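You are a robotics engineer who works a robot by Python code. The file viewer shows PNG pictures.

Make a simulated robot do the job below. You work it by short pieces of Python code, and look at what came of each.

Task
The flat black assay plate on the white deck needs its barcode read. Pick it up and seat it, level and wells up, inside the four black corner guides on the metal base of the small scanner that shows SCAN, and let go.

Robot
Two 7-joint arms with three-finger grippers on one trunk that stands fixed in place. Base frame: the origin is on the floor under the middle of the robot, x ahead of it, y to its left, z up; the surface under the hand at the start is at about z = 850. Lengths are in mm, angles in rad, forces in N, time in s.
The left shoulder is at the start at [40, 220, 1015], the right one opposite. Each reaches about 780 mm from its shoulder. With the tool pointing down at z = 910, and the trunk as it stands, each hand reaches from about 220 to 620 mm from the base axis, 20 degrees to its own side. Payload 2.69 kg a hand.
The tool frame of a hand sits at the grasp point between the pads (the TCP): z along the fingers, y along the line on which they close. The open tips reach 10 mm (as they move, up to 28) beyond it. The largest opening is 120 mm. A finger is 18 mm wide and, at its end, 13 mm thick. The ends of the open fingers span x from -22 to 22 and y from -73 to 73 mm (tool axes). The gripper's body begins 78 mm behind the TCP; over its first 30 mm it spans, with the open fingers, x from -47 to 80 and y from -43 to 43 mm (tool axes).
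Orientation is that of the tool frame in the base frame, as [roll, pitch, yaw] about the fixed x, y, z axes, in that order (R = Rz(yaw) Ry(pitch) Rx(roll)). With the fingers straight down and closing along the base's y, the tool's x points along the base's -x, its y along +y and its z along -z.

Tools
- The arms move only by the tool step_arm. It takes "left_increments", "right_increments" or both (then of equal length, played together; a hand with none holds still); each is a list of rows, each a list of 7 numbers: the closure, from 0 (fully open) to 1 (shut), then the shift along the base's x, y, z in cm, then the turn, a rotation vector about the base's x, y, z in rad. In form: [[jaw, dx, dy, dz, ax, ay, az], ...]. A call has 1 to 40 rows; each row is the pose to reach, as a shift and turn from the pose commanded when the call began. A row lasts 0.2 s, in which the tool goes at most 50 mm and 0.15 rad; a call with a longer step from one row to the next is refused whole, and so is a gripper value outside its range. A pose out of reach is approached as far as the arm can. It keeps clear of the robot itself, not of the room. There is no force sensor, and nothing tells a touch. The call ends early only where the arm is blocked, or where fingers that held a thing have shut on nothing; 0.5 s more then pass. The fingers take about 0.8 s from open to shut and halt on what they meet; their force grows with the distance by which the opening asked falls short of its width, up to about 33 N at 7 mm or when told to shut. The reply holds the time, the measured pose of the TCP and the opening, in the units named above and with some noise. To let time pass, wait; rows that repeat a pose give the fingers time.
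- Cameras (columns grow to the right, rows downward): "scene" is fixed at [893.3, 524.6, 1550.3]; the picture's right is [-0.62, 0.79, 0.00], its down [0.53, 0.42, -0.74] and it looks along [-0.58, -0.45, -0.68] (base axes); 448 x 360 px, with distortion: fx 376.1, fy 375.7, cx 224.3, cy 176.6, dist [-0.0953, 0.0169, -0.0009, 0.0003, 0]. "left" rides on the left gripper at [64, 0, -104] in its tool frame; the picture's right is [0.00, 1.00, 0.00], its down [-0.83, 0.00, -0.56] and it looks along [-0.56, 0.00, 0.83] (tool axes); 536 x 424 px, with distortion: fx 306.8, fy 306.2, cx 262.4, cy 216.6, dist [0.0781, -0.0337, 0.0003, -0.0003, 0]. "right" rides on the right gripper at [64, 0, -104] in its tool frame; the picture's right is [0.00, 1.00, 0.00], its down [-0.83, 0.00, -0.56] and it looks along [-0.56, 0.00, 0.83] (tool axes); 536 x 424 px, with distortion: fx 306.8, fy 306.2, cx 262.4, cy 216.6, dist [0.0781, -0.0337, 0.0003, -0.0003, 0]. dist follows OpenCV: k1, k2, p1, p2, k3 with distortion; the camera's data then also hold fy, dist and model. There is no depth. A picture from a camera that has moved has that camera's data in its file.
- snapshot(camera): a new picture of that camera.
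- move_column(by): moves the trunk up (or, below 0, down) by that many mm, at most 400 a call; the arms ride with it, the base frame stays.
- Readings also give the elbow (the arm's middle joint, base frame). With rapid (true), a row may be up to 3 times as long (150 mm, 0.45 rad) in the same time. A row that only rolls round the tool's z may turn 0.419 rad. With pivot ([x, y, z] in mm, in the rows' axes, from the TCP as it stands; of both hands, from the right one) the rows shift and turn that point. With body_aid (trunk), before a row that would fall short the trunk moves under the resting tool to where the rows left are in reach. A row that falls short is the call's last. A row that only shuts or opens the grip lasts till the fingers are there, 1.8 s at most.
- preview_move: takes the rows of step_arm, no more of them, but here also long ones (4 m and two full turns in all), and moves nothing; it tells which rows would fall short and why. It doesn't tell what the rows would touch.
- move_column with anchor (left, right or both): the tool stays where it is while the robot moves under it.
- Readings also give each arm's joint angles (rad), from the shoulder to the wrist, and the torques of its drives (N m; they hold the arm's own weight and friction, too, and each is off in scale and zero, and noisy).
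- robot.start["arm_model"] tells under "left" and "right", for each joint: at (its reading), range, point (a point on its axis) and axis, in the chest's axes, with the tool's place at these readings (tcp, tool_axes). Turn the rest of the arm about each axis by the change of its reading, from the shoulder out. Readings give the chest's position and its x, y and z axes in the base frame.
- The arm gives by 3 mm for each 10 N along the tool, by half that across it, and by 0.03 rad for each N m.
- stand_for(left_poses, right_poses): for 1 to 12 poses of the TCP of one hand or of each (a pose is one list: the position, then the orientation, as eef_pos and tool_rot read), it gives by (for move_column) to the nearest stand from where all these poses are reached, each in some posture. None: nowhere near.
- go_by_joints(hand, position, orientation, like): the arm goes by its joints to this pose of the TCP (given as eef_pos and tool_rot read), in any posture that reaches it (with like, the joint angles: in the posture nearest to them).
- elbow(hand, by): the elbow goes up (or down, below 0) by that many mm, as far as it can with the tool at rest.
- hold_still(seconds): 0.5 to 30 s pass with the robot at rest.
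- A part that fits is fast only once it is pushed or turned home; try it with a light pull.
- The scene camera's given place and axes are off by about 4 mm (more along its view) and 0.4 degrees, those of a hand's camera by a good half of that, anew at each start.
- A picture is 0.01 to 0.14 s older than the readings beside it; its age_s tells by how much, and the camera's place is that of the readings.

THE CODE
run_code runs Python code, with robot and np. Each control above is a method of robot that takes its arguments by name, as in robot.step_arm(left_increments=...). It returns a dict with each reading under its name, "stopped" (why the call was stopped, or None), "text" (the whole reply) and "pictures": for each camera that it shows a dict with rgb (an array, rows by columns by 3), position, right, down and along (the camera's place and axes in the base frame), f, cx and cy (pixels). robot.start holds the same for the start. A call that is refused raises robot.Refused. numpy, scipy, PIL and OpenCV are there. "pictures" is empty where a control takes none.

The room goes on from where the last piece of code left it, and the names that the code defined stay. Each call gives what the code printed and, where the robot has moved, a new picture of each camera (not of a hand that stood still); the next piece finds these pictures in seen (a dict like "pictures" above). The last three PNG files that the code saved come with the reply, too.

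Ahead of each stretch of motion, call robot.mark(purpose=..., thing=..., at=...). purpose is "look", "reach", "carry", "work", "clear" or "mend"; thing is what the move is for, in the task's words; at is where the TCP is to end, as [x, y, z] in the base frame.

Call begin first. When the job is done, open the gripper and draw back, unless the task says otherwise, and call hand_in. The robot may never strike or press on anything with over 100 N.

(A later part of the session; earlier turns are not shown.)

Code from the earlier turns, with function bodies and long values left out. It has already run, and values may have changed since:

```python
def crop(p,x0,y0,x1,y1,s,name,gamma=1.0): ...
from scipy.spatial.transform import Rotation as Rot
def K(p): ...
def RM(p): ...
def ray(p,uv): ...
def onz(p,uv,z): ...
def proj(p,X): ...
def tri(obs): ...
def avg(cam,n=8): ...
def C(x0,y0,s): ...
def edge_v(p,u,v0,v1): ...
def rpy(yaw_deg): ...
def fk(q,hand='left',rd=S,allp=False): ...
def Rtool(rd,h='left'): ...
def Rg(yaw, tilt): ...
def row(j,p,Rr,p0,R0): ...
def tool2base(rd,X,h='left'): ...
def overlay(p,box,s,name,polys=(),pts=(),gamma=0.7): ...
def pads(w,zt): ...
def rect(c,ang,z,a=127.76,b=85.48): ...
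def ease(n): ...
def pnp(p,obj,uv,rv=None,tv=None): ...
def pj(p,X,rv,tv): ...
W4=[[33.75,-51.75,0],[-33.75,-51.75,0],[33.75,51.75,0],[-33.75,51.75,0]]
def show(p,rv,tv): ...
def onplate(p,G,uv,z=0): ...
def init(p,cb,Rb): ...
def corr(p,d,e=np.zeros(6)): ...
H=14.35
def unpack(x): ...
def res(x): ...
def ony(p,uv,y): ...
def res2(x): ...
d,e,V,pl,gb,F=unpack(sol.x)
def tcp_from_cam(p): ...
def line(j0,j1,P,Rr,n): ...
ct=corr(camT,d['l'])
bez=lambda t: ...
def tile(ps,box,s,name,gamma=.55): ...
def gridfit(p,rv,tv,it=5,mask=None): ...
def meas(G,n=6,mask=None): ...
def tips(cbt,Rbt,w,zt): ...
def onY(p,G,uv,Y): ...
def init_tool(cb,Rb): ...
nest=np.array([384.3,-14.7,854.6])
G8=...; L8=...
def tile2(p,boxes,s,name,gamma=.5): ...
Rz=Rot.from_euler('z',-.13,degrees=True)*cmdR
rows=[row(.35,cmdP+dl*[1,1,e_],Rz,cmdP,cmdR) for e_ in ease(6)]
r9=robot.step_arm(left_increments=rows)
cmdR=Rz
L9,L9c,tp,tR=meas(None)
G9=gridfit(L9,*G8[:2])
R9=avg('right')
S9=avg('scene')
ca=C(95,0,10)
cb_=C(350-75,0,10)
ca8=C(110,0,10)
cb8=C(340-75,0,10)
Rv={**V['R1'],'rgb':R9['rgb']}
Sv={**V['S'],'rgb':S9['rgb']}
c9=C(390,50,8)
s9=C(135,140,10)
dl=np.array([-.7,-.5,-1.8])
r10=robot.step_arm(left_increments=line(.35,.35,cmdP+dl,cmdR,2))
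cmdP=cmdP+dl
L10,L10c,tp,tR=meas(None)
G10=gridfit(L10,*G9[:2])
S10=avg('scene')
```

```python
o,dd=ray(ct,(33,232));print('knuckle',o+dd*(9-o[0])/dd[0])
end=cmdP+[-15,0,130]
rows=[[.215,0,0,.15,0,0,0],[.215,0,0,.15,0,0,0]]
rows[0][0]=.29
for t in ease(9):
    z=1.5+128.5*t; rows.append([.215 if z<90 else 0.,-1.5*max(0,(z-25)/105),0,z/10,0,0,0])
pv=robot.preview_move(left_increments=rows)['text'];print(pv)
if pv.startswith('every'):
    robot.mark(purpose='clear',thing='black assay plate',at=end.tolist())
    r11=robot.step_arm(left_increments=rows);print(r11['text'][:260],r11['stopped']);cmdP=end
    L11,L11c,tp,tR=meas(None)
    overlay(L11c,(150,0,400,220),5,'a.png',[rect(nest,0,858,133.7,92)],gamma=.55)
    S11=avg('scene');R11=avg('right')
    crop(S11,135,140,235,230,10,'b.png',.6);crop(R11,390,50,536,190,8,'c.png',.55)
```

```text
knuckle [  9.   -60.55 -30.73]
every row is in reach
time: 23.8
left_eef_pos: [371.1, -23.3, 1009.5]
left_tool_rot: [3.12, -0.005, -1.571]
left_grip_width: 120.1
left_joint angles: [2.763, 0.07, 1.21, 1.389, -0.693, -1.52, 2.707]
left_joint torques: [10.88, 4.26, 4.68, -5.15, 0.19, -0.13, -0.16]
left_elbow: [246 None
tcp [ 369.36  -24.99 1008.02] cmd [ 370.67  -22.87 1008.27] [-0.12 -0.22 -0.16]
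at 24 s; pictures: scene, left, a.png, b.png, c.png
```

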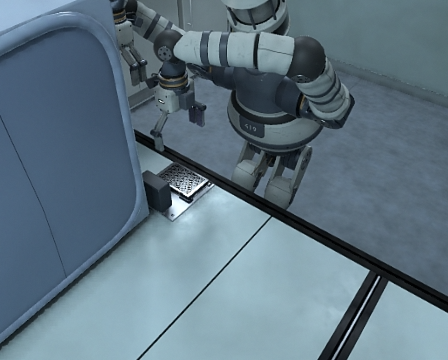

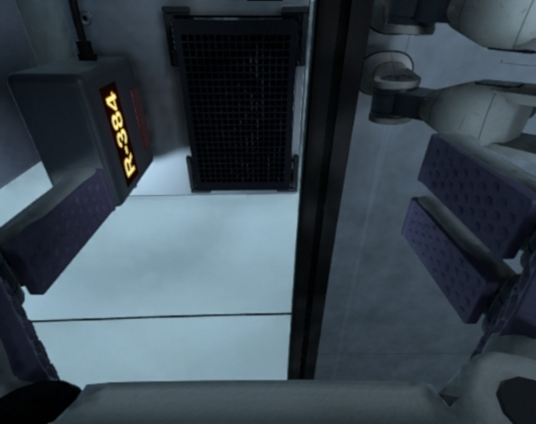

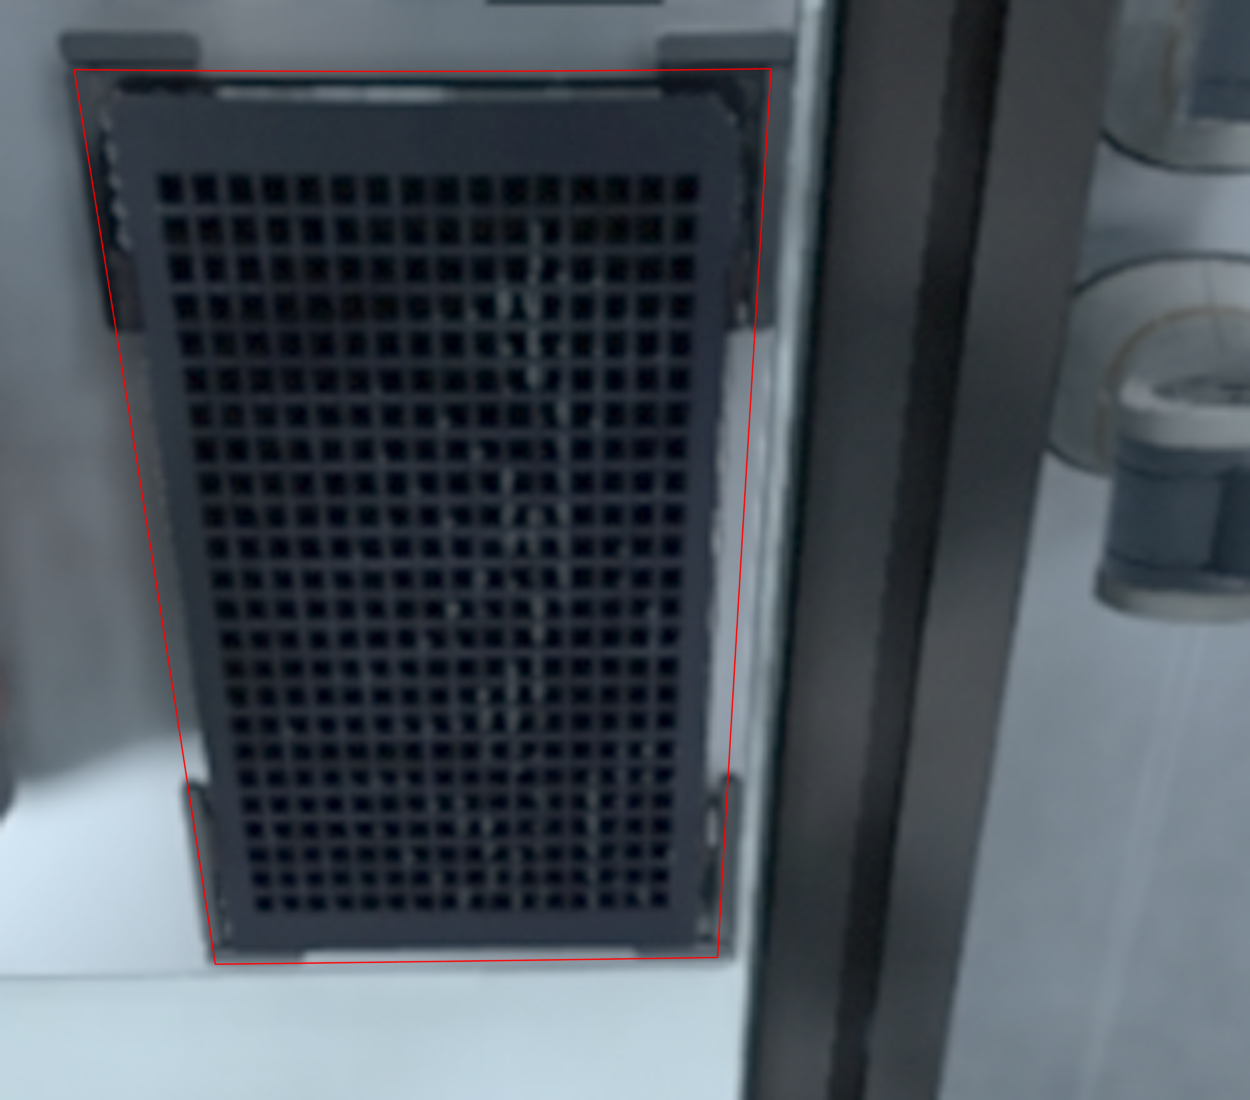

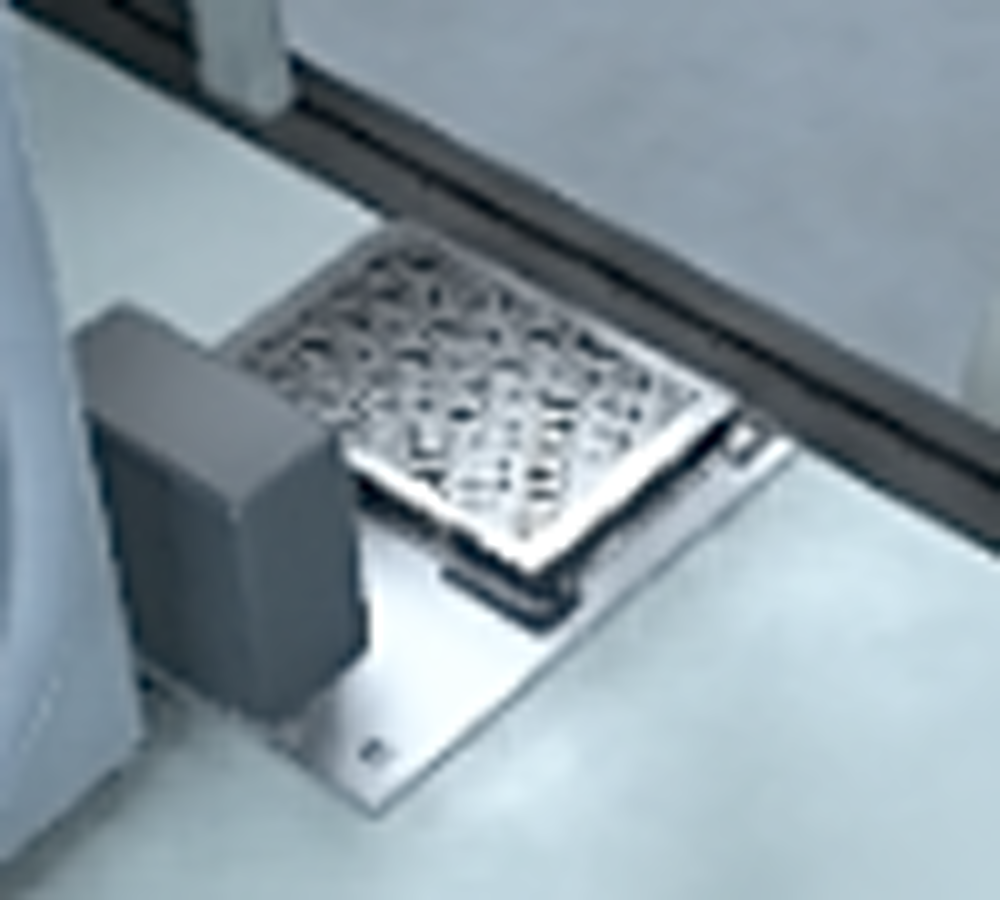

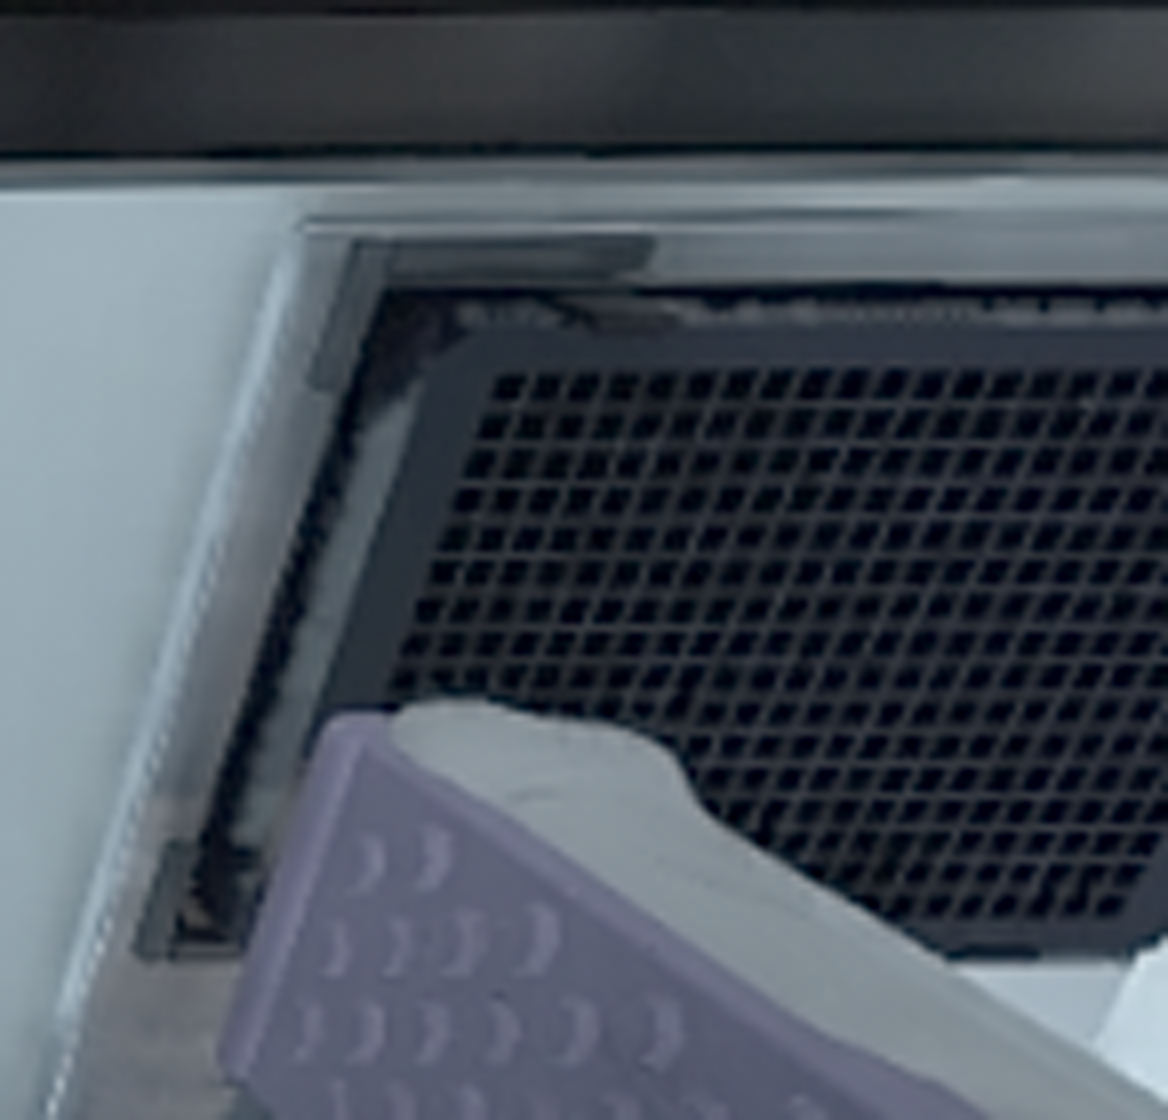

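```python
c11=C(150,0,5)
rv,tv=pnp(L11,W4,[c11(171,189),c11(687,188),c11(264,904),c11(659,900)],*init(L11c,nest+[0,0,H],np.eye(3)))
G11=gridfit(L11,rv,tv);print(G11[4]);show(L11c,*G11[:2])
print(np.array([onplate(L11,G11,c11(*uv),-10.7)[:2] for uv in [(58,33),(797,32),(208,965),(735,959)]]))
```

```text
(np.float64(0.10839895013617579), 77, 77)
[383.92 -17.14 869.04] [ 0.08  0.02 -0.14]
[[ 47.77 -68.12]
 [-48.61 -68.37]
 [ 47.36  69.42]
 [-49.05  69.39]]
at 24 s; pictures: none, as the robot has not moved
```

Request:
hand_in()

```text
Handed in.
```

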